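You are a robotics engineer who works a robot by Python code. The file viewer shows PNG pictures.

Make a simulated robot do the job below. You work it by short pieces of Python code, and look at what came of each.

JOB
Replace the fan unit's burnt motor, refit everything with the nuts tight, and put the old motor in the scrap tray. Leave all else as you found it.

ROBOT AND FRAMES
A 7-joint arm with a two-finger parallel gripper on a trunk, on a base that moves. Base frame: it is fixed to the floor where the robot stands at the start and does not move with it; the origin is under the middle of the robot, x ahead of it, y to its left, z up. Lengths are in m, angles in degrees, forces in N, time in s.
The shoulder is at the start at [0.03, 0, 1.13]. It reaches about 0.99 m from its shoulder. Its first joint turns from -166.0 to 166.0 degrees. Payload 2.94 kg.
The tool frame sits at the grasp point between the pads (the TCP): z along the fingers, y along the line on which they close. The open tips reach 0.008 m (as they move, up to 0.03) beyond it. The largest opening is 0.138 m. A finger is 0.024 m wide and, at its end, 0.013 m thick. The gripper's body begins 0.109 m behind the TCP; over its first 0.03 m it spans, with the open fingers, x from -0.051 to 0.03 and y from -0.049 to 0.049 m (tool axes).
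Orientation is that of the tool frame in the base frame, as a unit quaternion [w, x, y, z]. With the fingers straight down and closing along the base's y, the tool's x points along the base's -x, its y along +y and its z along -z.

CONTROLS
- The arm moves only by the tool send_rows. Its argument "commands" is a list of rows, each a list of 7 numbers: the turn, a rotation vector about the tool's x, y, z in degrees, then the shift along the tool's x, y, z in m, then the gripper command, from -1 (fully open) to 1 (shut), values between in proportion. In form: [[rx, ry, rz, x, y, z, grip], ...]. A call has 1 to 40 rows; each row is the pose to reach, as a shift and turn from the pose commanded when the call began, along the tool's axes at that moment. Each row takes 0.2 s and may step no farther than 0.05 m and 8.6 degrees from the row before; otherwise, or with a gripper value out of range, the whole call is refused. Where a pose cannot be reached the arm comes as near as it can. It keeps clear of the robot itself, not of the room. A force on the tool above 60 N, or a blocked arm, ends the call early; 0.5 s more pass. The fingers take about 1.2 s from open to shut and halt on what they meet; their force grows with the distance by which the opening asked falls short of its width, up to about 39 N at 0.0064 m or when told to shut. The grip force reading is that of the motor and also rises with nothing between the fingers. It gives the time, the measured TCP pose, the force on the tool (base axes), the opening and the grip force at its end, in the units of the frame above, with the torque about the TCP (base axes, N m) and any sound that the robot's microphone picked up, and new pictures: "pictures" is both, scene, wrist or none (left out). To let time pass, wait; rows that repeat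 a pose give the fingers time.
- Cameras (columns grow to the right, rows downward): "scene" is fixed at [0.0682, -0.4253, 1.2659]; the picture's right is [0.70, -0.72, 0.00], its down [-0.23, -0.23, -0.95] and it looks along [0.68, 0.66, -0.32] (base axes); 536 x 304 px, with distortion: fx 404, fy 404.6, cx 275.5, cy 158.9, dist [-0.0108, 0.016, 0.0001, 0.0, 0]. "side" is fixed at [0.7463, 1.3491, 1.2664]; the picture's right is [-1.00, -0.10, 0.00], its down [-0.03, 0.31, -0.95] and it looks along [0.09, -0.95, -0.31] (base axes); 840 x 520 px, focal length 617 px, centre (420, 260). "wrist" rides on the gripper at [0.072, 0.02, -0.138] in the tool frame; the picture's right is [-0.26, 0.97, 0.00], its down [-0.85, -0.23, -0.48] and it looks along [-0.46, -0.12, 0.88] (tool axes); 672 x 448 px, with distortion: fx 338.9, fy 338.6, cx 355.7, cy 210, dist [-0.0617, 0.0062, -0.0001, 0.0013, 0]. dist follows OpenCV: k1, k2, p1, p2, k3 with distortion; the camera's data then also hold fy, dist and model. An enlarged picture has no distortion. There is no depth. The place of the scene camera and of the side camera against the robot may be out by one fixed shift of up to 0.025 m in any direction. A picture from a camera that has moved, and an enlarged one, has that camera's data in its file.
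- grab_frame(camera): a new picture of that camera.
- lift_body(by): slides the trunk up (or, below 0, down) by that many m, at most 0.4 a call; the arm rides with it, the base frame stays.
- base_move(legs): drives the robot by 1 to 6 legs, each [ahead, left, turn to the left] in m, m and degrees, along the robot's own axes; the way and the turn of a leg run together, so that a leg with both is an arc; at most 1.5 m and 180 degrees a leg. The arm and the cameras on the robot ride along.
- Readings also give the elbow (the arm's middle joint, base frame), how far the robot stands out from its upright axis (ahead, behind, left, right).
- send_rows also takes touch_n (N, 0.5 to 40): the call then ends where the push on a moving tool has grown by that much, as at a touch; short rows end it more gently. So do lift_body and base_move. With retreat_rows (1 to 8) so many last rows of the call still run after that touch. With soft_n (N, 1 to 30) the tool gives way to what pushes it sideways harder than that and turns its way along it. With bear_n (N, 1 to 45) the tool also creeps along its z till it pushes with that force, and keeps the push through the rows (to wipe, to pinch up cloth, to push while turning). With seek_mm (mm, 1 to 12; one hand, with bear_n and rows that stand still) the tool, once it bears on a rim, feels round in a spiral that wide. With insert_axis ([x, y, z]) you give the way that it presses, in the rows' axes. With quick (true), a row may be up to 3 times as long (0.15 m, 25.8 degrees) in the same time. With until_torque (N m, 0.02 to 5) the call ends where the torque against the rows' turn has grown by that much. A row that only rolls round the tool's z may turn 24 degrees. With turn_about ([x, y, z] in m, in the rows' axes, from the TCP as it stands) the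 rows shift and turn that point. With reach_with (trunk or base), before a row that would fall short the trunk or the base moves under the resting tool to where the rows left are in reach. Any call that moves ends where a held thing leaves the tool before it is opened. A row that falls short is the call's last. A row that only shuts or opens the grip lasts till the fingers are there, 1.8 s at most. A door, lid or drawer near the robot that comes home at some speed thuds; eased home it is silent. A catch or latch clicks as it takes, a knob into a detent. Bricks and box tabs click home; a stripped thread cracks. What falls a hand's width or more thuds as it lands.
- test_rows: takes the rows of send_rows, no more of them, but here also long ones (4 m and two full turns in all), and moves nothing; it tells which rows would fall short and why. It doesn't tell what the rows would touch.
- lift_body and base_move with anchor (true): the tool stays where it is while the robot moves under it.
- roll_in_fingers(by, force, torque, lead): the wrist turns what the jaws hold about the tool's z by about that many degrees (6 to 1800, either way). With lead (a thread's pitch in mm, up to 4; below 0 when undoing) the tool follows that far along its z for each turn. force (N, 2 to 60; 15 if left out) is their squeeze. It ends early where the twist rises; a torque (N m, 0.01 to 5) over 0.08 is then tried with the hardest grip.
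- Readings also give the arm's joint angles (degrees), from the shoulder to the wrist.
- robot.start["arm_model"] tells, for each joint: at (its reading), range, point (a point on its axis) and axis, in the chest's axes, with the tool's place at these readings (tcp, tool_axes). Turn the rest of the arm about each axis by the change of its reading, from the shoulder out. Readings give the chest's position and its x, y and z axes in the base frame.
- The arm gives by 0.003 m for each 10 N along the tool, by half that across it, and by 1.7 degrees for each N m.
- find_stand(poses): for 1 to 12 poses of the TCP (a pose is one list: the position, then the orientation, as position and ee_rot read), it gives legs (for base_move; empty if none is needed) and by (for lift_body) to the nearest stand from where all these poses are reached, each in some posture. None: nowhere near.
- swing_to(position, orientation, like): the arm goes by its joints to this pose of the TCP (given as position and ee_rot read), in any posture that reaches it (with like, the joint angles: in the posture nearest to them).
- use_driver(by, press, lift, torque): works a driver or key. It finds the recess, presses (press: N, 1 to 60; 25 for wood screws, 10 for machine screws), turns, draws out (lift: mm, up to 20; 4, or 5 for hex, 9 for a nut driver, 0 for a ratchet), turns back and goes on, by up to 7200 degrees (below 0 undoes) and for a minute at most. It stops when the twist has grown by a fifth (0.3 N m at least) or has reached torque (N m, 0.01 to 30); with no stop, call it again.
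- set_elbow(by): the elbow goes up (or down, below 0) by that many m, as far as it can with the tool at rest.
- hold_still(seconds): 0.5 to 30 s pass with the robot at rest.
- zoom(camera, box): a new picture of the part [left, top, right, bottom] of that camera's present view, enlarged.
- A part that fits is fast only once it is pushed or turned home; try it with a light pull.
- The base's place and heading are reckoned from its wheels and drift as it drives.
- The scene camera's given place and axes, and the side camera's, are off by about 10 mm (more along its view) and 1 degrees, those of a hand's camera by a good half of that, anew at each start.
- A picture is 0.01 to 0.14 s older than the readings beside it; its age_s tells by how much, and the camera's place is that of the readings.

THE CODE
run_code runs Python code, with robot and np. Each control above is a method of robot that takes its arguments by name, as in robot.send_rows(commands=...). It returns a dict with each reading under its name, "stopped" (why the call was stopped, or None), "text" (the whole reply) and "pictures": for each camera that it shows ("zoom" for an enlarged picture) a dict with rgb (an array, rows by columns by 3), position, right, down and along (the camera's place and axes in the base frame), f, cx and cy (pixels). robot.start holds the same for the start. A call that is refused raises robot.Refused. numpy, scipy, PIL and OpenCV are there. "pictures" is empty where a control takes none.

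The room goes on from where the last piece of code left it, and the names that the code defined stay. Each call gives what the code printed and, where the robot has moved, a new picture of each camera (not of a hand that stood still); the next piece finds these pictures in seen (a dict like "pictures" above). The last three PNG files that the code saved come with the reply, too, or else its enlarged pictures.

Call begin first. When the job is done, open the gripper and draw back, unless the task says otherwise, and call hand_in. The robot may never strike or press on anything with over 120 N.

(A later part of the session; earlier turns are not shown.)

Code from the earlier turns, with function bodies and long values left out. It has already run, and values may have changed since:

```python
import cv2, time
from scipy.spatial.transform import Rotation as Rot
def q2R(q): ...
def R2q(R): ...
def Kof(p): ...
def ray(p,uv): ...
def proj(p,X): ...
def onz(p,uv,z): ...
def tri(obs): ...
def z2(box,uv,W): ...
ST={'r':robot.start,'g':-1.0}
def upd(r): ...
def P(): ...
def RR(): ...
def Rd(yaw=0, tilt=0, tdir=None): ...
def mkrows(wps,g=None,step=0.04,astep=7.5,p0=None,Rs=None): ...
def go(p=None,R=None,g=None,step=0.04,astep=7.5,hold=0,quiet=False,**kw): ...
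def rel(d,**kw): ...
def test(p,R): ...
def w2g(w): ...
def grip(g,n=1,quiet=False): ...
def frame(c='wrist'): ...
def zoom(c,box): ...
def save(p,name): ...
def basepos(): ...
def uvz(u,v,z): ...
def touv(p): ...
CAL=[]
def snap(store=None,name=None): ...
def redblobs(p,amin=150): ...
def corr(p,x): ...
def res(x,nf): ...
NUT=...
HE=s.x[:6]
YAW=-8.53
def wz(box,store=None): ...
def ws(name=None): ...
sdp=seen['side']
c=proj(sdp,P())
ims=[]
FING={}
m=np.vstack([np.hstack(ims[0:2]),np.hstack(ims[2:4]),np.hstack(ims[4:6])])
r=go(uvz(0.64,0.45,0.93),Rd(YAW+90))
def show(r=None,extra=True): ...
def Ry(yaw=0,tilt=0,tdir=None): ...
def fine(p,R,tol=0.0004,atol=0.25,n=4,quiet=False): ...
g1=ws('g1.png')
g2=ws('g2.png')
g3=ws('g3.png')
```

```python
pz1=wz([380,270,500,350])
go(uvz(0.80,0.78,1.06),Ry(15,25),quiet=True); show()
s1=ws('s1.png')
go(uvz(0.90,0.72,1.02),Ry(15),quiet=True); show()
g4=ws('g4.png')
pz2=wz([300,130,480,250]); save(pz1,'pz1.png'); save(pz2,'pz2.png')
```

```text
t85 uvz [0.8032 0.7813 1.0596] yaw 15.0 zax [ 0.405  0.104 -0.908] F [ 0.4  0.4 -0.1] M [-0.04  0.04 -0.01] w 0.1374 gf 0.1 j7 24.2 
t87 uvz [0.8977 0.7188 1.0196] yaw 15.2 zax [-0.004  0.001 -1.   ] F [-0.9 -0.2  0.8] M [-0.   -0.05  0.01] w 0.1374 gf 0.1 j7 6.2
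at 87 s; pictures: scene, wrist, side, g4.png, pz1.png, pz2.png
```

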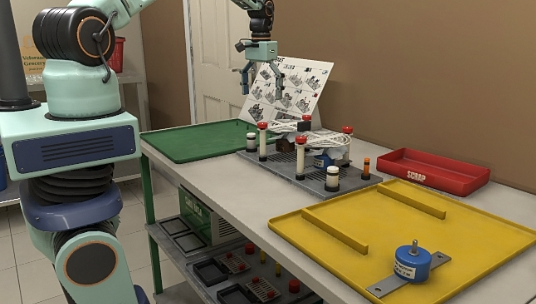

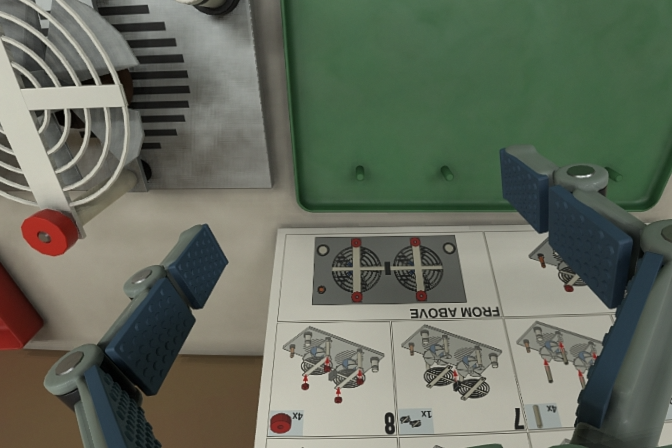

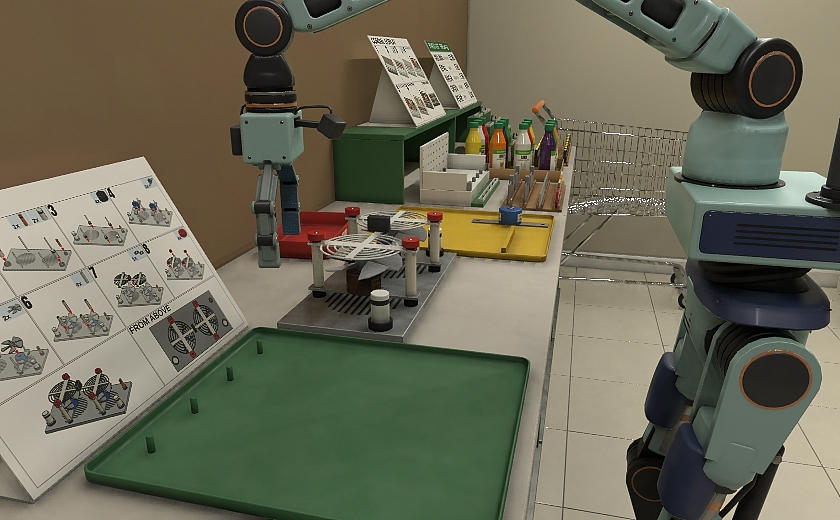

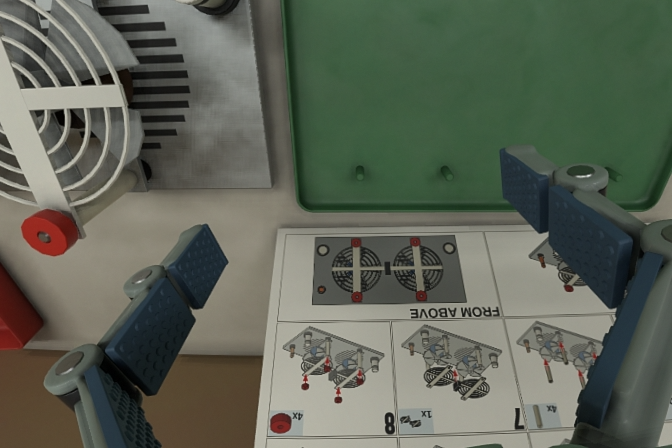

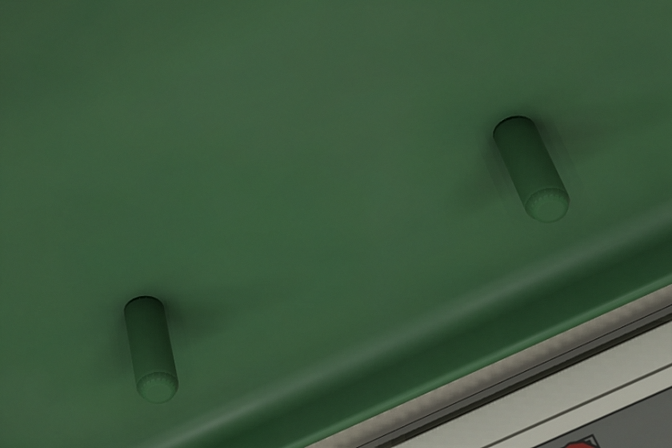

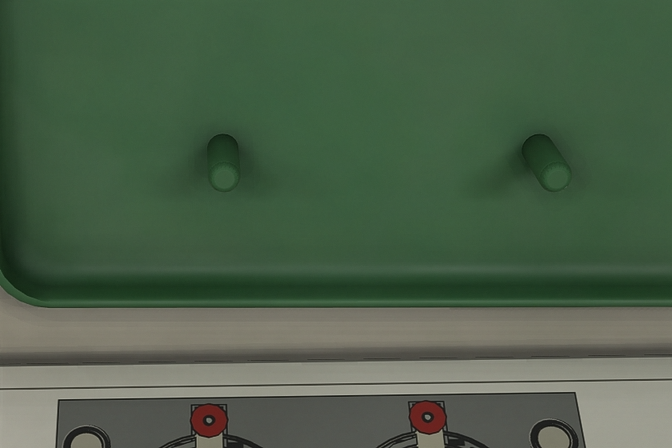

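```python
PEG=[]
for a,b in [((157,386),(225,178)),((547,204),(555,178))]:
    X,e=tri([(pz1,a),(pz2,b)]); PEG.append(X); print('peg top',touv(X),e)
for a,b in [((145,312),(223,149)),((513,133),(538,149))]:
    X,e=tri([(pz1,a),(pz2,b)]); print('peg base',touv(X),e)
for X in PEG: print(test([X[0],X[1],0.98],Ry(0)))
save(np.asarray(s1['rgb'])[::-1,::-1],'s1.png')
go(uvz(0.80,0.60,1.10),Ry(0),quiet=True)
go(uvz(0.80,0.16,1.08),Ry(0),quiet=True); y1=ws('y1.png'); show()
go(uvz(0.66,-0.02,1.02),Ry(0),quiet=True); y2=ws('y2.png'); show()
```

```text
peg top [0.943  0.7267 0.8729] [0.2, 0.2]
peg top [0.9436 0.807  0.8727] [0.3, 0.3]
peg base [0.9428 0.7268 0.8551] [0.5, 0.5]
peg base [0.943  0.807  0.8551] [0.2, 0.2]
every row is in reach
would fall short: row 2 (row 2: the arm is stretched; short by 0.033 m and 5.0 degrees; no clear posture reaches the last pose from here; it does with the base 0.1 m ahead and 0.0 to the left; it does with the tool turned by [18.0, -24.0, 0.0] degrees about the base axes; with reach_with the robot looks for a place from which the rows are in reach)
t92 uvz [0.801  0.1607 1.0805] yaw 0.2 zax [-0.002 -0.    -1.   ] F [ 0.2 -0.2  0.7] M [-0.02 -0.   -0.03] w 0.1374 gf 0.1 j7 -37.7 
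    mean force [-0.03  0.33  0.24]
t94 uvz [ 0.6592 -0.0216  1.0201] yaw 0.0 zax [-0.002 -0.    -1.   ] F [0.1 0.  0.6] M [-0.02  0.01 -0.01] w 0.1374 gf 0.1 j7 -61.9 
    mean force [-0.25 -0.24  0.16]
at 94 s; pictures: scene, wrist, side, s1.png, y1.png, y2.png
```

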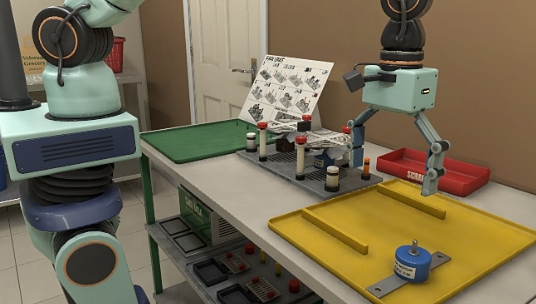

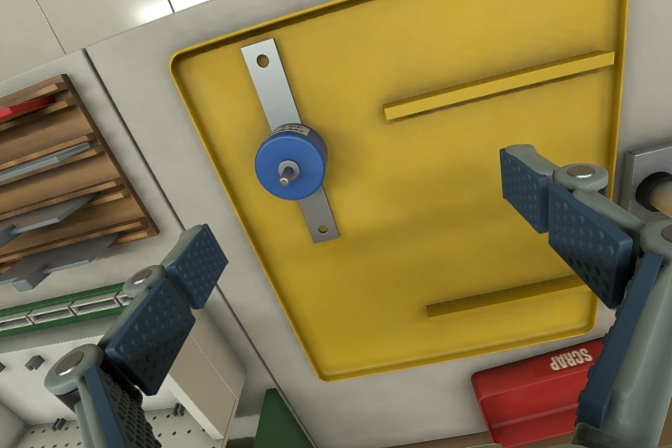

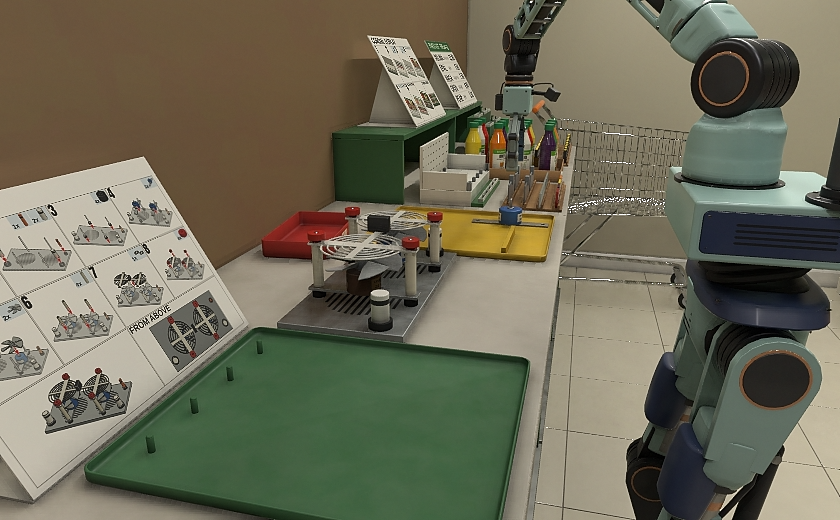

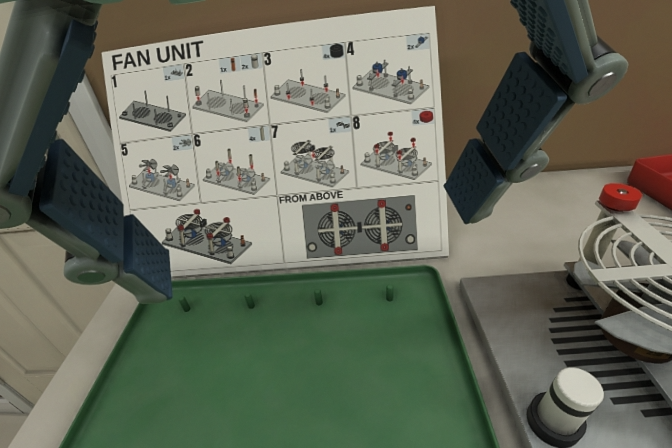

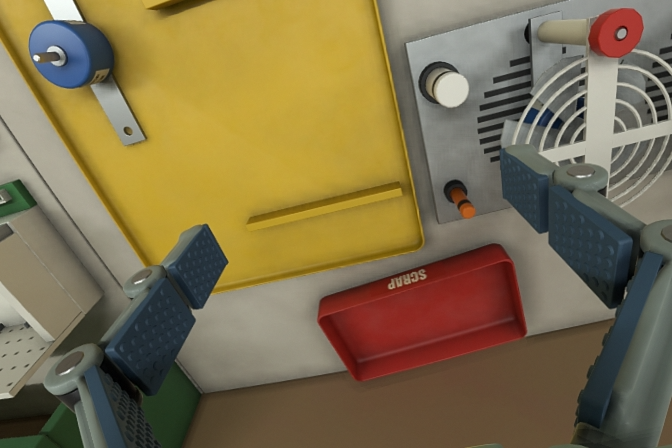

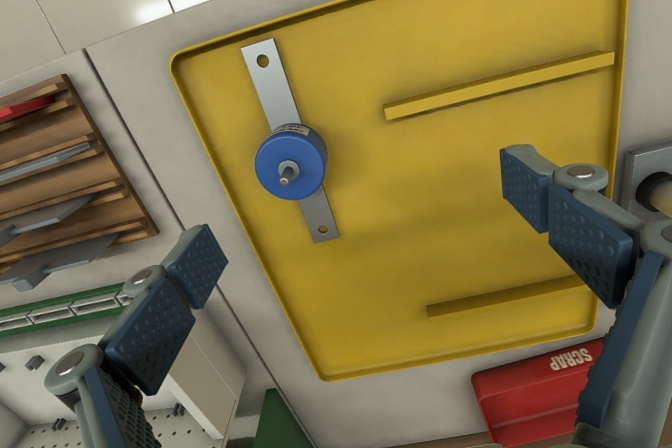

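```python
def T(*o):
    X,e=tri(o); return touv(X).round(4),e
print('motor tip',T((y1,(38,57)),(y2,(283,181))))
print('motor far hole',T((y1,(128,131)),(y2,(323,229))))
print('rail far R end top',T((y1,(249,223)),(y2,(429,312))))
for nm,p,uv,z in [('railN R',y2,(387,114),0.873),('railN L',y2,(614,58),0.873),('railF R',y2,(429,312),0.873),('railF L',y1,(401,190),0.873),('near hole',y2,(263,61),0.86),('far hole',y2,(323,229),0.86),
  ('tray c',y2,(170,55),0.866),('tray c',y2,(318,381),0.866),('tray c',y1,(426,249),0.866),('scrap',y1,(317,299),0.89),('scrap',y1,(510,241),0.89),('scrap',y1,(528,337),0.89),('scrap',y1,(355,381),0.89),
  ('plate',y1,(406,42),0.865),('plate',y1,(439,223),0.865),('plate',g1,(250,98),0.865),('plate',g1,(322,285),0.865),('green',g3,(57,45),0.866),('green',g4,(295,212),0.866)]:
    print(nm,touv(onz(p,uv,z)))
print('scrap corner',T((y1,(318,303)),(y2,(471,377))))
print('plate corner',T((g1,(322,285)),(g4,(272,187)),(g2,(288,222))))
m1=wz([200,30,380,250])
```

```text
motor tip (array([ 0.6704, -0.077 ,  0.9213]), [0.6, 0.6])
motor far hole (array([ 0.7523, -0.0767,  0.8632]), [0.4, 0.4])
rail far R end top (array([0.8898, 0.0081, 0.869 ]), [1.0, 1.0])
railN R [0.6545 0.0104 0.873 ]
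railN L [0.656  0.1953 0.873 ]
railF R [0.8845 0.0085 0.873 ]
railF L [0.8941 0.1899 0.873 ]
near hole [ 0.5894 -0.0761  0.86  ]
far hole [ 0.7537 -0.0772  0.86  ]
tray c [ 0.5642 -0.1445  0.866 ]
tray c [ 0.9801 -0.1569  0.866 ]
tray c [0.986  0.2043 0.866 ]
scrap [1.0079 0.0556 0.89  ]
scrap [0.9838 0.2997 0.89  ]
scrap [1.159 0.319 0.89 ]
scrap [1.1839 0.0581 0.89  ]
plate [0.7487 0.2256 0.865 ]
plate [0.9532 0.2257 0.865 ]
plate [0.7521 0.6464 0.865 ]
plate [0.9568 0.6432 0.865 ]
green [0.5654 0.6748 0.866 ]
green [0.9817 0.6636 0.866 ]
scrap corner (array([1.0374, 0.0455, 0.8628]), [1.5, 1.5])
plate corner (array([0.9525, 0.6452, 0.8694]), [0.7, 0.8, 1.4])
at 94 s; pictures: 171_zoom.png
```

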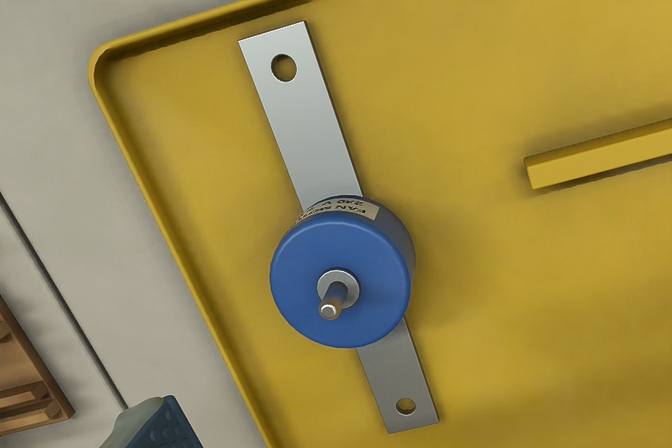

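```python
STUD={'LN':uvz(.7704,.5236,0),'LF':uvz(.9360,.5236,0),'RN':uvz(.7704,.3461,0),'RF':uvz(.9360,.3461,0)}
def at(k,z,du=0,dv=0): return STUD[k]+uvz(du,dv,z)
go(uvz(0.70,0.10,1.08),Ry(0),g=w2g(0.046),quiet=True)
go(at('LN',1.05),Ry(90),quiet=True)
fine(at('LN',1.015),Ry(90))
r=go(at('LN',0.9975),Ry(90),step=0.004,touch_n=4)
fine(at('LN',0.9975),Ry(90))
a=zoom('side',[341,195,481,282]); w=ws(); c=wz([270,110,430,240])
print(proj(c,NUT['LN']))
```

```text
t101 uvz [0.7698 0.5238 1.017 ] yaw 90.2 zax [-0.003  0.003 -1.   ] F [-0.2  0.4  0.2] M [ 0.02  0.03 -0.01] w 0.0458 gf 0.1 j7 -76.7 
t102 uvz [0.7698 0.522  0.9961] yaw 90.3 zax [ 0.005 -0.004 -1.   ] F [ 1.3 -0.5  0.8] M [-0.03 -0.01  0.  ] w 0.0458 gf 0.1 j7 -75.9 
t105 uvz [0.7719 0.5238 0.9981] yaw 90.3 zax [-0.002  0.001 -1.   ] F [0.6 0.5 0.2] M [ 0.02 -0.01  0.01] w 0.0458 gf 0.0 j7 -76.2 
[352.479  293.4805]
at 105 s; pictures: scene, wrist, side, 183_zoom.png, 186_zoom.png
```

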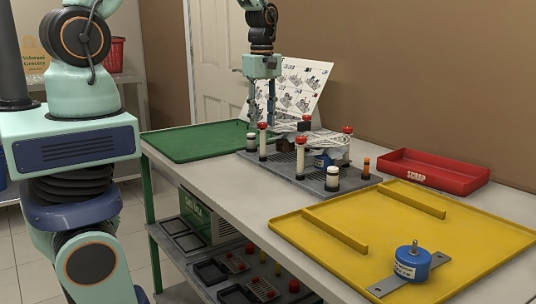

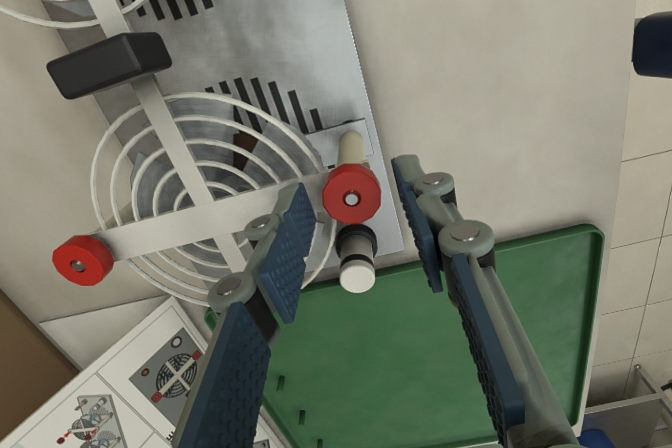

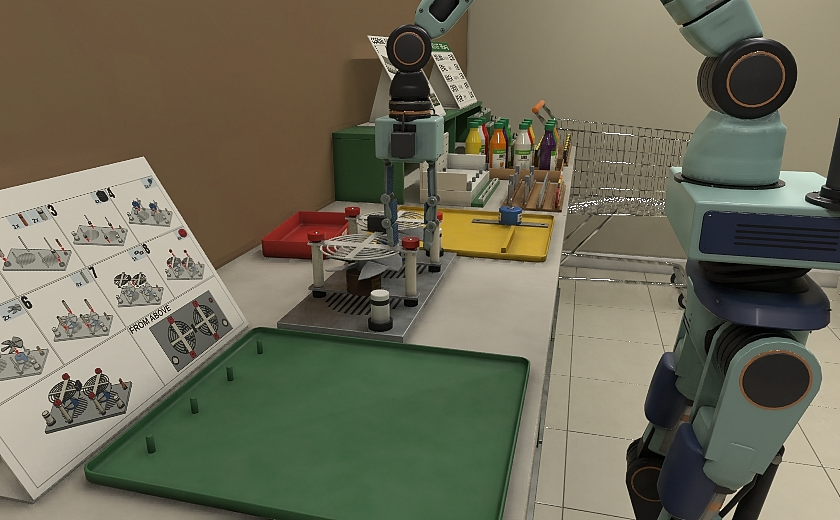

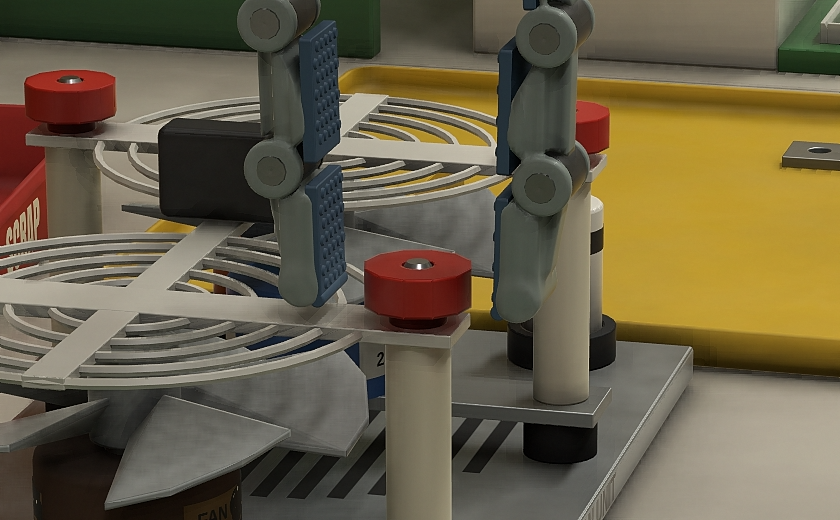

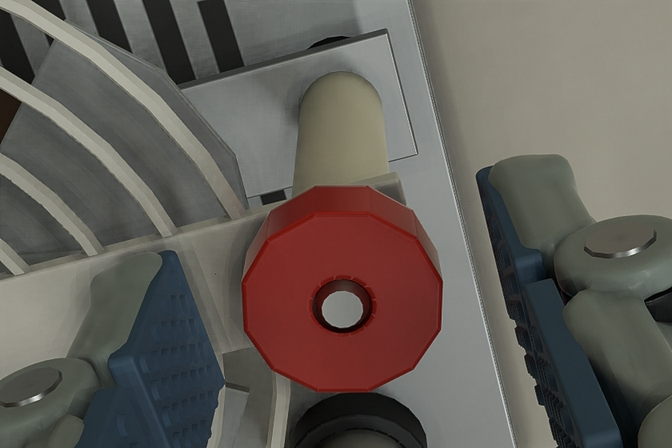

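```python
def nutblob(p,X):
    uv=proj(p,X); bl=redblobs(p); b=min(bl,key=lambda b:np.linalg.norm(b['c']-uv)); return b['c']
rel([0,0,0.012],quiet=True)
def raw(d,n=1,**kw):
    d=uvz(*d); s=RR().T@d
    return upd(robot.send_rows(commands=[[0,0,0,*map(float,s),ST['g']]]*n,**kw))
cum=np.zeros(3);p00=None
for d in [(0,0,0),(0,0,0),(1,0,0),(1,0,0),(1,0,0),(-1,0,0),(-1,0,0),(-1,0,0),(0,1,0),(0,1,0),(0,-1,0),(0,-1,0),(0,0,1),(0,0,1),(0,0,-1),(0,0,-1),(0,0,0)]:
    r=raw(np.array(d)/1000,2); cum+=d; pa=touv(P())
    p=ws()
    if p00 is None: p00=touv(P())
    X=onz(p,nutblob(p,NUT['LN']),0.974)
    print(d,'cmd',cum,'meas',((pa-p00)*1000).round(1),((touv(P())-p00)*1000).round(1),'nut seen',((touv(X)-touv(NUT['LN']))*1000).round(1)[:2],touv(RR()[:,2]).round(3))
```

```text
(0, 0, 0) cmd [0. 0. 0.] meas [0.  0.  0.1] [0. 0. 0.] nut seen [ 1.6 -0.5] [-0.002  0.001 -1.   ]
(0, 0, 0) cmd [0. 0. 0.] meas [0. 0. 0.] [0. 0. 0.] nut seen [ 1.6 -0.5] [-0.002  0.001 -1.   ]
(1, 0, 0) cmd [1. 0. 0.] meas [0.5 2.  0. ] [0.5 2.  0. ] nut seen [ 2.3 -2.1] [-0.002  0.001 -1.   ]
(1, 0, 0) cmd [2. 0. 0.] meas [0.7 1.5 0.7] [0.7 1.5 0.8] nut seen [ 1.8 -1.3] [-0.002  0.001 -1.   ]
(1, 0, 0) cmd [3. 0. 0.] meas [1.  0.5 0.4] [1.  0.5 0.4] nut seen [ 2.8 -1.9] [-0.002  0.001 -1.   ]
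(-1, 0, 0) cmd [2. 0. 0.] meas [1.7 1.9 0.3] [1.7 1.9 0.3] nut seen [1.9 0. ] [-0.002  0.001 -1.   ]
(-1, 0, 0) cmd [1. 0. 0.] meas [ 1.   0.6 -0.3] [ 1.   0.6 -0.3] nut seen [1.7 0.4] [-0.002  0.001 -1.   ]
(-1, 0, 0) cmd [0. 0. 0.] meas [1.2 1.1 0.2] [1.2 1.  0.2] nut seen [ 1.9 -0.4] [-0.002  0.001 -1.   ]
(0, 1, 0) cmd [0. 1. 0.] meas [-1.1  1.9  0.3] [-1.1  1.9  0.3] nut seen [ 2.2 -1.5] [-0.002  0.001 -1.   ]
(0, 1, 0) cmd [0. 2. 0.] meas [0.3 3.3 1. ] [0.2 3.2 1. ] nut seen [ 1.6 -0.3] [-0.002  0.001 -1.   ]
(0, -1, 0) cmd [0. 1. 0.] meas [0.2 3.2 1. ] [0.2 3.2 1. ] nut seen [ 1.6 -0.2] [-0.002  0.001 -1.   ]
(0, -1, 0) cmd [0. 0. 0.] meas [-0.3  1.1 -0.4] [-0.3  1.1 -0.5] nut seen [ 1.5 -1.4] [-0.002  0.001 -1.   ]
(0, 0, 1) cmd [0. 0. 1.] meas [-0.   0.7  0.7] [0.1 0.7 0.6] nut seen [ 0.7 -2.1] [-0.002  0.001 -1.   ]
(0, 0, 1) cmd [0. 0. 2.] meas [-0.6  0.6  1.4] [-0.5  0.6  1.5] nut seen [ 2.6 -1.1] [-0.002  0.001 -1.   ]
(0, 0, -1) cmd [0. 0. 1.] meas [-0.3  1.1  1.3] [-0.3  1.1  1.4] nut seen [2.5 0.1] [-0.002  0.001 -1.   ]
(0, 0, -1) cmd [0. 0. 0.] meas [-0.4  2.4  0.4] [-0.4  2.4  0.5] nut seen [ 1.8 -1.5] [-0.002  0.001 -1.   ]
(0, 0, 0) cmd [0. 0. 0.] meas [-0.4  2.4  0.5] [-0.4  2.4  0.5] nut seen [ 1.8 -1.6] [-0.002  0.001 -1.   ]
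at 123 s; pictures: scene, wrist, side
```

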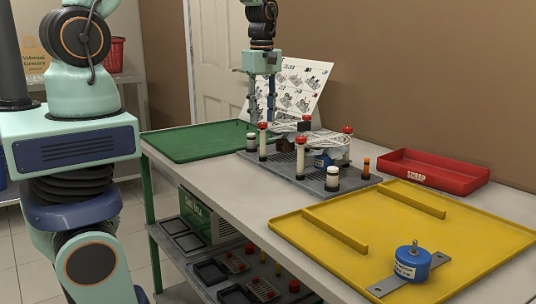

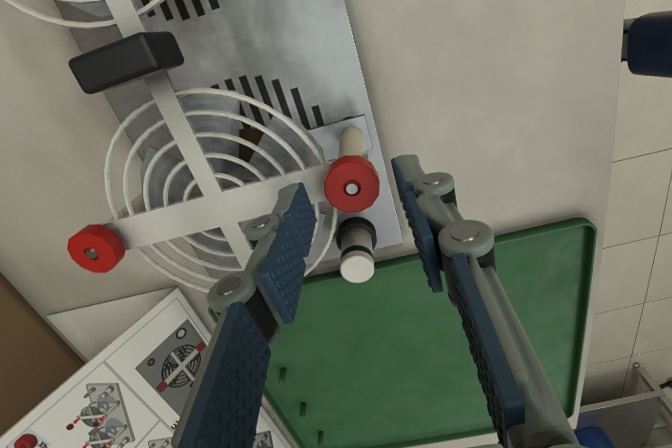

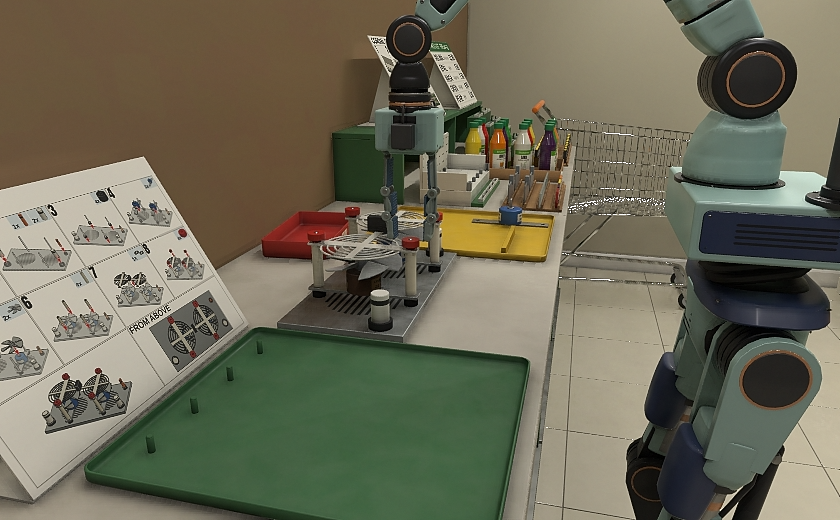

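```python
pref=ws(); cum=np.zeros(3)
X0=onz(pref,nutblob(pref,NUT['LN']),0.974)
for d in [(1,0,0),(1,0,0),(1,0,0),(-1,0,0),(-1,0,0),(-1,0,0),(0,1,0),(0,1,0),(0,1,0),(0,-1,0),(0,-1,0),(0,-1,0),(10,0,0),(-10,0,0),(0,0,10),(0,0,-10)]:
    r=raw(np.array(d)/1000,2); cum+=d
    p=ws()
    X=onz(pref,nutblob(p,NUT['LN']),0.974)
    print(d,'cmd',cum,'true',(-(touv(X)-touv(X0))*1000).round(2)[:2],'meas',((touv(P())-touv(pref['tp']))*1000).round(1),'cam',((touv(p['position'])-touv(pref['position']))*1000).round(1),p['along'])
```

```text
(1, 0, 0) cmd [1. 0. 0.] true [ 0.84 -0.68] meas [ 0.7 -2.3  0.2] cam [ 0.6 -1.5  0.5] [ 0.1797  0.4424 -0.8786]
(1, 0, 0) cmd [2. 0. 0.] true [ 2.2  -0.57] meas [ 1.6 -1.4 -0.7] cam [ 2.3 -0.2  0. ] [ 0.1805  0.4412 -0.8791]
(1, 0, 0) cmd [3. 0. 0.] true [ 2.24 -0.57] meas [ 1.6 -1.4 -0.6] cam [ 2.3 -0.2  0.1] [ 0.1806  0.4411 -0.8791]
(-1, 0, 0) cmd [2. 0. 0.] true [ 2.24 -0.54] meas [ 1.6 -1.3 -0.6] cam [ 2.3 -0.2  0.1] [ 0.1805  0.4412 -0.8791]
(-1, 0, 0) cmd [1. 0. 0.] true [1.39 0.06] meas [ 2.  -0.  -1.5] cam [1.4 2.1 0.1] [ 0.1796  0.4419 -0.8789]
(-1, 0, 0) cmd [0. 0. 0.] true [-0.02 -0.1 ] meas [ 1.5 -1.4  0.3] cam [ 0.1 -0.6  0.1] [ 0.1788  0.4424 -0.8788]
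(0, 1, 0) cmd [0. 1. 0.] true [-0.75  0.52] meas [-1.8 -0.3  0.2] cam [-1.6  0.1  1.8] [ 0.1798  0.4414 -0.8791]
(0, 1, 0) cmd [0. 2. 0.] true [-0.23  1.32] meas [-0.2 -0.1 -0.1] cam [-0.2  1.6  0.8] [ 0.1781  0.4426 -0.8789]
(0, 1, 0) cmd [0. 3. 0.] true [-0.4   2.76] meas [ 0.5  1.3 -0.4] cam [-1.   2.8  1.3] [ 0.1796  0.4424 -0.8786]
(0, -1, 0) cmd [0. 2. 0.] true [-1.    1.87] meas [-1.1  0.2 -0.6] cam [-0.7  2.5  1.1] [ 0.1799  0.4421 -0.8787]
(0, -1, 0) cmd [0. 1. 0.] true [-0.76  0.54] meas [ 0.8 -1.5 -0.3] cam [-0.6 -0.4  1.2] [ 0.1785  0.4431 -0.8786]
(0, -1, 0) cmd [0. 0. 0.] true [ 0.03 -0.12] meas [ 1.1 -1.7  0.3] cam [-0.3  0.5  0.8] [ 0.1793  0.4431 -0.8784]
(10, 0, 0) cmd [10.  0.  0.] true [ 9.61 -0.62] meas [10.1 -0.8 -0.6] cam [8.7 0.3 0.8] [ 0.1791  0.4414 -0.8792]
(-10, 0, 0) cmd [0. 0. 0.] true [-0.36 -0.75] meas [-0.2 -1.3 -0.7] cam [-0.9 -0.6  0.2] [ 0.1797  0.4442 -0.8776]
(0, 0, 10) cmd [ 0.  0. 10.] true [0.85 3.36] meas [-0.3 -2.5 10. ] cam [-0.6  0.2  9.3] [ 0.1783  0.4417 -0.8793]
(0, 0, -10) cmd [0. 0. 0.] true [-0.17 -0.68] meas [ 0.  -1.4 -2.1] cam [-0.   0.1 -1. ] [ 0.1788  0.4438 -0.8781]
at 140 s; pictures: scene, wrist, side
```

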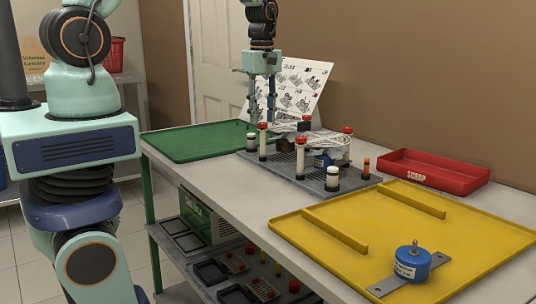

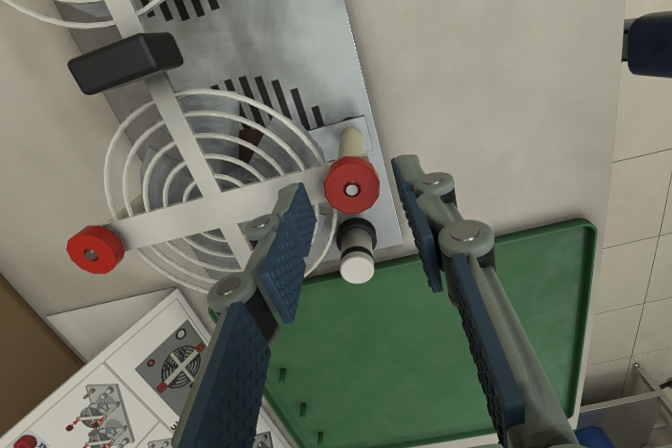

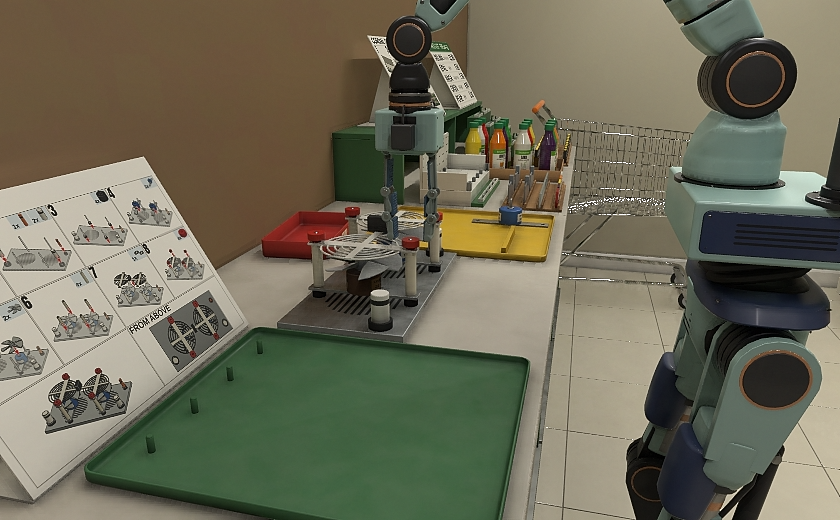

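```python
KF={'p':np.array(ST['r']['position'],float),'R':q2R(ST['r']['ee_rot']),'vp':0.0009**2,'vR':np.radians(0.25)**2}
def Pm(): return np.array(ST['r']['position'],float)
def Rm(): return q2R(ST['r']['ee_rot'])
def P(): return KF['p'].copy()
def RR(): return KF['R'].copy()
def resync():
    KF.update(p=Pm(),R=Rm(),vp=0.0009**2,vR=np.radians(0.25)**2)
def kf_step(row,meas=True):
    R=KF['R']; d=np.array(row[3:6]); rv=np.radians(row[:3])
    KF['p']=KF['p']+R@d; KF['R']=R@Rot.from_rotvec(rv).as_matrix()
    L=np.linalg.norm(d); A=np.linalg.norm(rv)
    KF['vp']+=L*L*KF['vR']+(0.003*L)**2+0.00005**2; KF['vR']+=(0.0005*A)**2+np.radians(0.02)**2
    if meas and (L>0.0008 or A>0.01):
        e=Pm()-KF['p']; er=Rot.from_matrix(KF['R'].T@Rm()).as_rotvec()
        if np.linalg.norm(e)>0.005 or np.linalg.norm(er)>np.radians(1.5):
            print('  !! off the command by',(touv(e)*1000).round(1),np.degrees(er).round(1)); return
        k=KF['vp']/(KF['vp']+0.0009**2); KF['p']=KF['p']+k*e; KF['vp']*=1-k
        k=KF['vR']/(KF['vR']+np.radians(0.25)**2); KF['R']=KF['R']@Rot.from_rotvec(k*er).as_matrix(); KF['vR']*=1-k
def send(rows,meas=True,**kw):
    r=upd(robot.send_rows(commands=rows,**kw))
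    special=any(k in kw for k in ('bear_n','soft_n','seek_mm','reach_with'))
    if special: 
        resync()
    elif r['stopped']:
        if "on the row's line" in r['stopped'] and np.linalg.norm(rows[-1][:3])<0.5 and np.linalg.norm(rows[-1][3:6])>1e-4:
            d=np.array(rows[-1][3:6]); d/=np.linalg.norm(d); dw=KF['R']@d
            KF['p']=KF['p']+dw*((Pm()-KF['p'])@dw); KF['vp']+=0.0005**2
        else: resync()
    else: kf_step(rows[-1],meas)
    return r
def go(p=None,R=None,g=None,step=0.04,astep=7.5,hold=0,quiet=False,meas=True,**kw):
    if g is not None: ST['g']=g
    p=P() if p is None else np.array(p,float); R=RR() if R is None else R
    while True:
        rows=mkrows([(p,R)],step=step,astep=astep)
        more=len(rows)+hold>40
        rows=rows[:36] if more else rows+[rows[-1]]*hold
        r=send(rows,meas=meas,**kw)
        if not more or r['stopped']: break
    if not quiet or r['stopped']: show(r)
    return r
def snap(store=None,name=None):
    upd(robot.hold_still(seconds=0.5))
    p=dict(robot.grab_frame(camera='wrist')['pictures']['wrist']); p['tp']=P(); p['tR']=RR()
    if store is not None: store.append(p)
    if name: save(p,name)
    return p
# nominal mount (averaged over calibration views), then the fitted correction
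mp=np.mean([c['tR'].T@(c['position']-c['tp']) for c in CAL],0)
mR=Rot.from_matrix([c['tR'].T@np.stack([c['right'],c['down'],c['along']],1) for c in CAL]).mean().as_matrix()
print(mp,mR.T)
MOUNT={'p':mp+HE[:3],'R':Rot.from_rotvec(HE[3:6]).as_matrix()@mR}
def mount(p,tp=None,tR=None):
    q=dict(p); tp=p['tp'] if tp is None else tp; tR=p['tR'] if tR is None else tR
    q['tp'],q['tR']=tp,tR
    q['position']=tp+tR@MOUNT['p']; C=tR@MOUNT['R']; q['right'],q['down'],q['along']=C[:,0],C[:,1],C[:,2]
    return q
def ws(name=None): return mount(snap(name=name))
def wz(box): return mount(zoom('wrist',box),P(),RR())
ROLL=[]
go(at('LN',1.03),Ry(90),quiet=True)
for z in (1.03,1.012):
  for yw in ((135,90,45,0,-45,-90,-135) if z==1.03 else (-135,-90,-45,0,45,90,135)):
    go(at('LN',z),Ry(yw),quiet=True); go(at('LN',z),Ry(yw),quiet=True)
    p=ws(); uv=nutblob(p,NUT['LN']); X=onz(p,uv,0.974); ROLL.append((p,uv))
    print(z,yw,uv.round(1),'nut',touv(X),'kf',touv(P()),'meas-kf',(touv(Pm()-P())*1000).round(1))
```

```text
[ 0.0721  0.0193 -0.1378] [[-0.2615  0.9652  0.0001]
 [-0.849  -0.2299 -0.4758]
 [-0.4592 -0.1245  0.8796]]
1.03 135 [351.3 169.3] nut [0.7717 0.5232 0.974 ] kf [0.7704 0.5236 1.03  ] meas-kf [0.1 0.2 1.5]
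1.03 90 [349.3 170.3] nut [0.7723 0.5227 0.974 ] kf [0.7704 0.5236 1.03  ] meas-kf [0.  0.1 1.5]
1.03 45 [350.7 172.6] nut [0.772 0.523 0.974] kf [0.7704 0.5236 1.03  ] meas-kf [ 0.1 -0.   1.1]
1.03 0 [351.4 173.6] nut [0.7719 0.5223 0.974 ] kf [0.7704 0.5236 1.03  ] meas-kf [-1.2 -1.1  0. ]
1.03 -45 [351.8 172.8] nut [0.7705 0.5222 0.974 ] kf [0.7704 0.5236 1.03  ] meas-kf [ 0.4  0.2 -0.7]
1.03 -90 [353.7 170.7] nut [0.771  0.5236 0.974 ] kf [0.7704 0.5236 1.03  ] meas-kf [ 0.7  0.7 -0.3]
1.03 -135 [353.5 170.3] nut [0.771  0.5234 0.974 ] kf [0.7704 0.5236 1.03  ] meas-kf [-1.2 -0.1 -0.8]
1.012 -135 [352.5 182.6] nut [0.7706 0.5239 0.974 ] kf [0.7704 0.5236 1.012 ] meas-kf [-0.8 -0.5 -0.3]
1.012 -90 [353.6 183.1] nut [0.7708 0.5235 0.974 ] kf [0.7704 0.5236 1.012 ] meas-kf [-0.5 -0.3 -0.4]
1.012 -45 [353.4 183.9] nut [0.7709 0.5233 0.974 ] kf [0.7704 0.5236 1.012 ] meas-kf [-1.  -1.9 -0.5]
1.012 0 [351.2 184.4] nut [0.7709 0.5225 0.974 ] kf [0.7704 0.5236 1.012 ] meas-kf [-0.9 -1.5 -0.1]
1.012 45 [349.9 183.8] nut [0.7716 0.5224 0.974 ] kf [0.7704 0.5236 1.012 ] meas-kf [-0.3 -0.7 -0.2]
1.012 90 [351.5 181.9] nut [0.771  0.5227 0.974 ] kf [0.7704 0.5236 1.012 ] meas-kf [-0.6 -1.1  0. ]
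1.012 135 [351.3 182.2] nut [0.7714 0.5236 0.974 ] kf [0.7704 0.5236 1.012 ] meas-kf [ 0.3 -0.6  0.2]
at 174 s; pictures: scene, wrist, side
```

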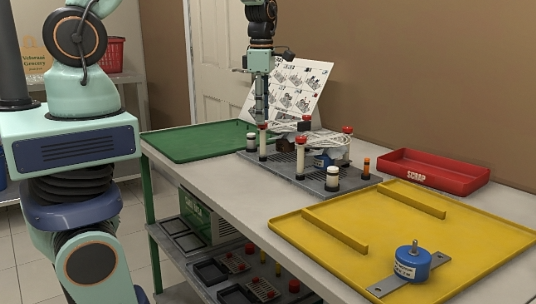

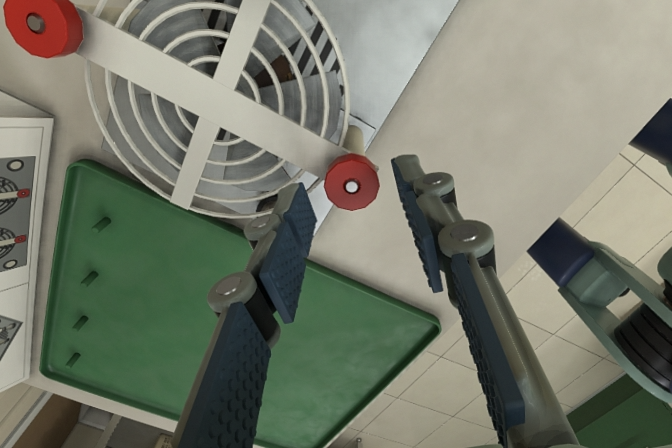

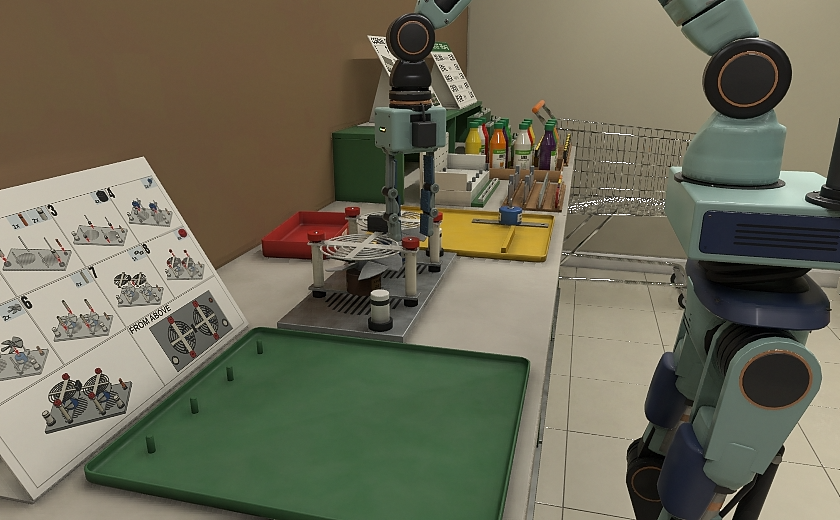

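```python
STUD['LN']=uvz(.7710,.5231,0)
go(at('LN',1.012),Ry(7),quiet=True)
go(at('LN',0.9975),Ry(7),step=0.005)
ref_side=zoom('side',[341,195,481,282])
grip(1.0); upd(robot.hold_still(seconds=0.5)); show()
for i in range(10):
    r=send([[0,0,-1.0,0,0,0,1.0]]*2,meas=False); print(i+1,r['moment'],r['ft_force'],r['gripper_width'],r['stopped'])
c=wz([270,110,430,240])
```

```text
t179 uvz [0.7714 0.523  0.9974] yaw 6.9 zax [ 0.006  0.001 -1.   ] F [-0.3 -0.1  0.4] M [-0.01  0.01 -0.01] w 0.0458 gf 0.0 j7 -4.3 
t180 uvz [0.7703 0.5228 0.997 ] yaw 6.8 zax [-0.001  0.006 -1.   ] F [-0.3  0.4  0.2] M [-0.12 -0.04  0.  ] w 0.0294 gf 39.0 j7 -4.7 
    mean force [ 0.34 -0.63 -0.12]
t181 uvz [0.7703 0.5228 0.997 ] yaw 6.8 zax [-0.001  0.006 -1.   ] F [-0.6 -1.4  0.1] M [-0.09 -0.04  0.02] w 0.0294 gf 38.6 j7 -4.6 
    mean force [-0.16 -0.83  0.3 ]
1 [-0.01, -0.01, -0.09] [1.3, -1.3, 0.2] 0.0294 None
2 [0.07, 0.0, -0.12] [2.3, -2.1, 0.5] 0.0294 None
3 [0.14, -0.08, -0.08] [1.4, -1.6, 0.8] 0.0294 None
4 [0.03, 0.01, -0.11] [2.0, -2.7, -0.7] 0.0294 None
5 [-0.02, 0.0, -0.13] [1.8, -2.6, 0.5] 0.0294 None
6 [0.0, 0.0, -0.12] [1.7, -2.9, 0.1] 0.0294 None
7 [0.15, -0.09, -0.1] [2.3, -3.0, 0.3] 0.0294 None
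8 [0.08, -0.03, -0.06] [1.8, -2.6, 0.6] 0.0294 None
9 [0.08, -0.07, -0.02] [2.6, -2.5, 0.4] 0.0294 None
10 [0.0, -0.09, -0.04] [2.2, -1.5, -0.4] 0.0294 None
at 186 s; pictures: scene, wrist, side, 352_zoom.png, 365_zoom.png
```

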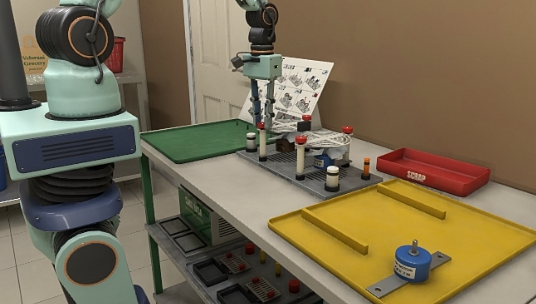

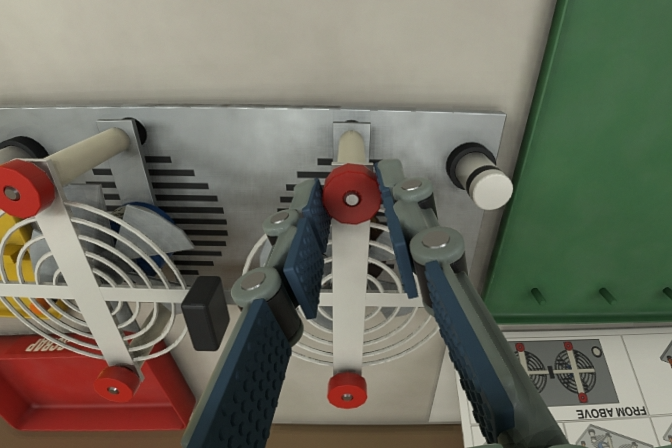

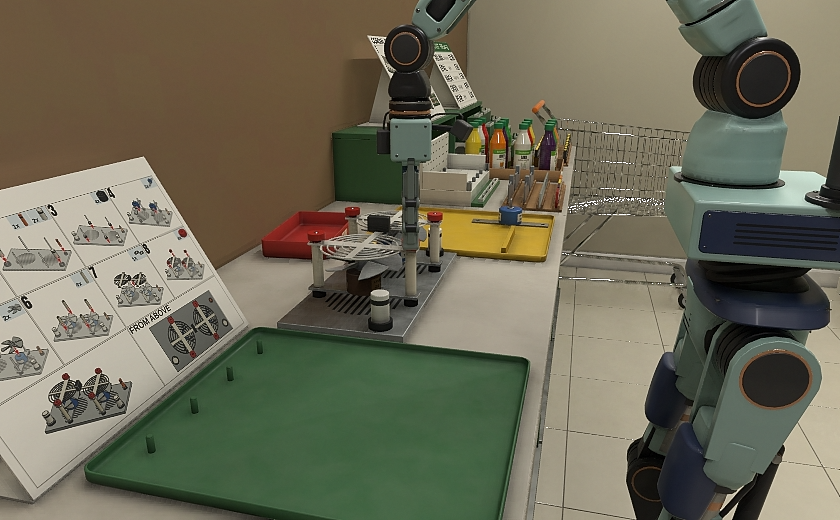

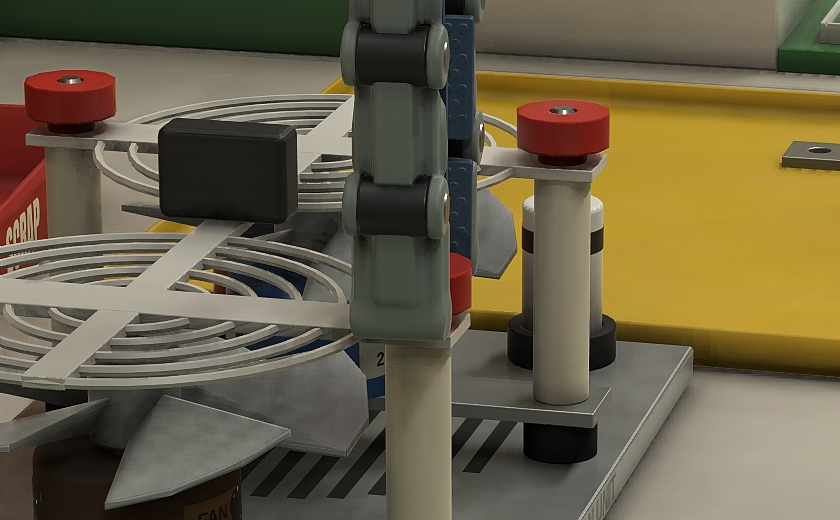

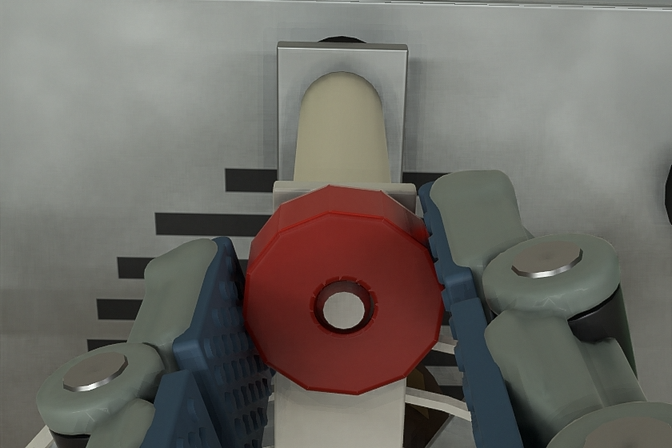

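```python
r=upd(robot.roll_in_fingers(by=-360,force=15,lead=-1.0)); print(r['text']); resync()
```

```text
time_s: 207.2
position: [0.8386, 0.4026, 0.9977]
ee_rot: [0.004, 0.997, 0.078, -0.003]
ft_force: [0.1, 0.3, 0.5]
mean force: [0.09, 0.06, 0.15]
moment: [0.02, -0.01, -0.01]
gripper_width: 0.0443
gripper_force: 0.2
joint angles: [21.2, 39.5, 39.8, 106.6, -34.7, 46.9, -160.6]
elbow: [0.5893, 0.293, 1.4925]
trunk travel left (down, up): [-0.45, 0.004]
robot x, y, heading: [0.332, 0.4049, -8.4]
stands out: [0.599, 0.283, 0.283, 0.283]
chest position: [0.3341, 0.4044, 1.2289]
chest axes: [[0.9886, -0.1503, 0.0], [0.1503, 0.9886, 0.0], [0.0, 0.0, 1.0]]
stops so far: 1
fingers rolled: -360.0
strokes: 3
at 207 s; pictures: scene, wrist, side
```

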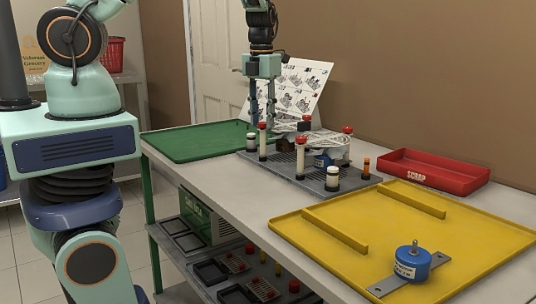

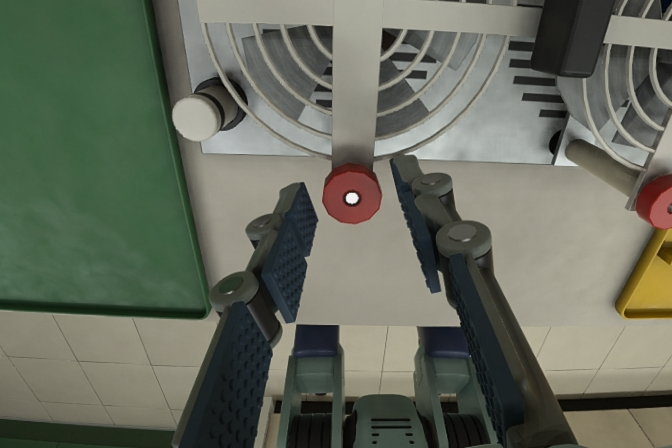

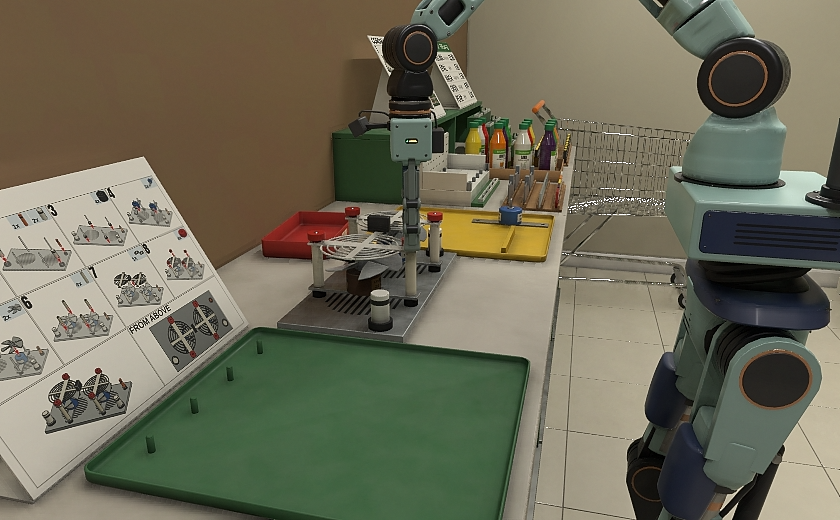

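```python
ST['g']=w2g(0.0445)
go(at('LN',0.9985),Ry(90))
a2=zoom('side',[341,195,481,282])
def redcol(im,x0,x1,y0,y1):
    im=np.asarray(im).astype(float)[y0:y1,x0:x1]
    m=np.clip((im[...,0]-im[...,1])/(im[...,0]+10),0,1)>0.4
    ys,xs=np.nonzero(m); return xs.mean()+x0,ys.mean()+y0,ys.min()+y0,m.sum()
print(redcol(a['rgb'],355,480,220,335),redcol(a2['rgb'],355,480,220,335),a2['f'])
save(np.hstack([cv2.resize(np.asarray(x['rgb'])[220:360,330:510],None,fx=3,fy=3,interpolation=cv2.INTER_CUBIC) for x in (a,a2)]),'cmp.png')
```

```text
t211 uvz [0.771  0.5226 0.9995] yaw 89.8 zax [-0.001 -0.004 -1.   ] F [-0.   0.2  1. ] M [ 0.01 -0.01 -0.02] w 0.0443 gf 0.1 j7 -70.2 
(np.float64(417.2702938609252), np.float64(288.23217922606926), np.int64(250), np.int64(6874)) (np.float64(417.83010538308173), np.float64(283.9772144688123), np.int64(246), np.int64(7022)) 3690.2
at 211 s; pictures: scene, wrist, side, cmp.png
```

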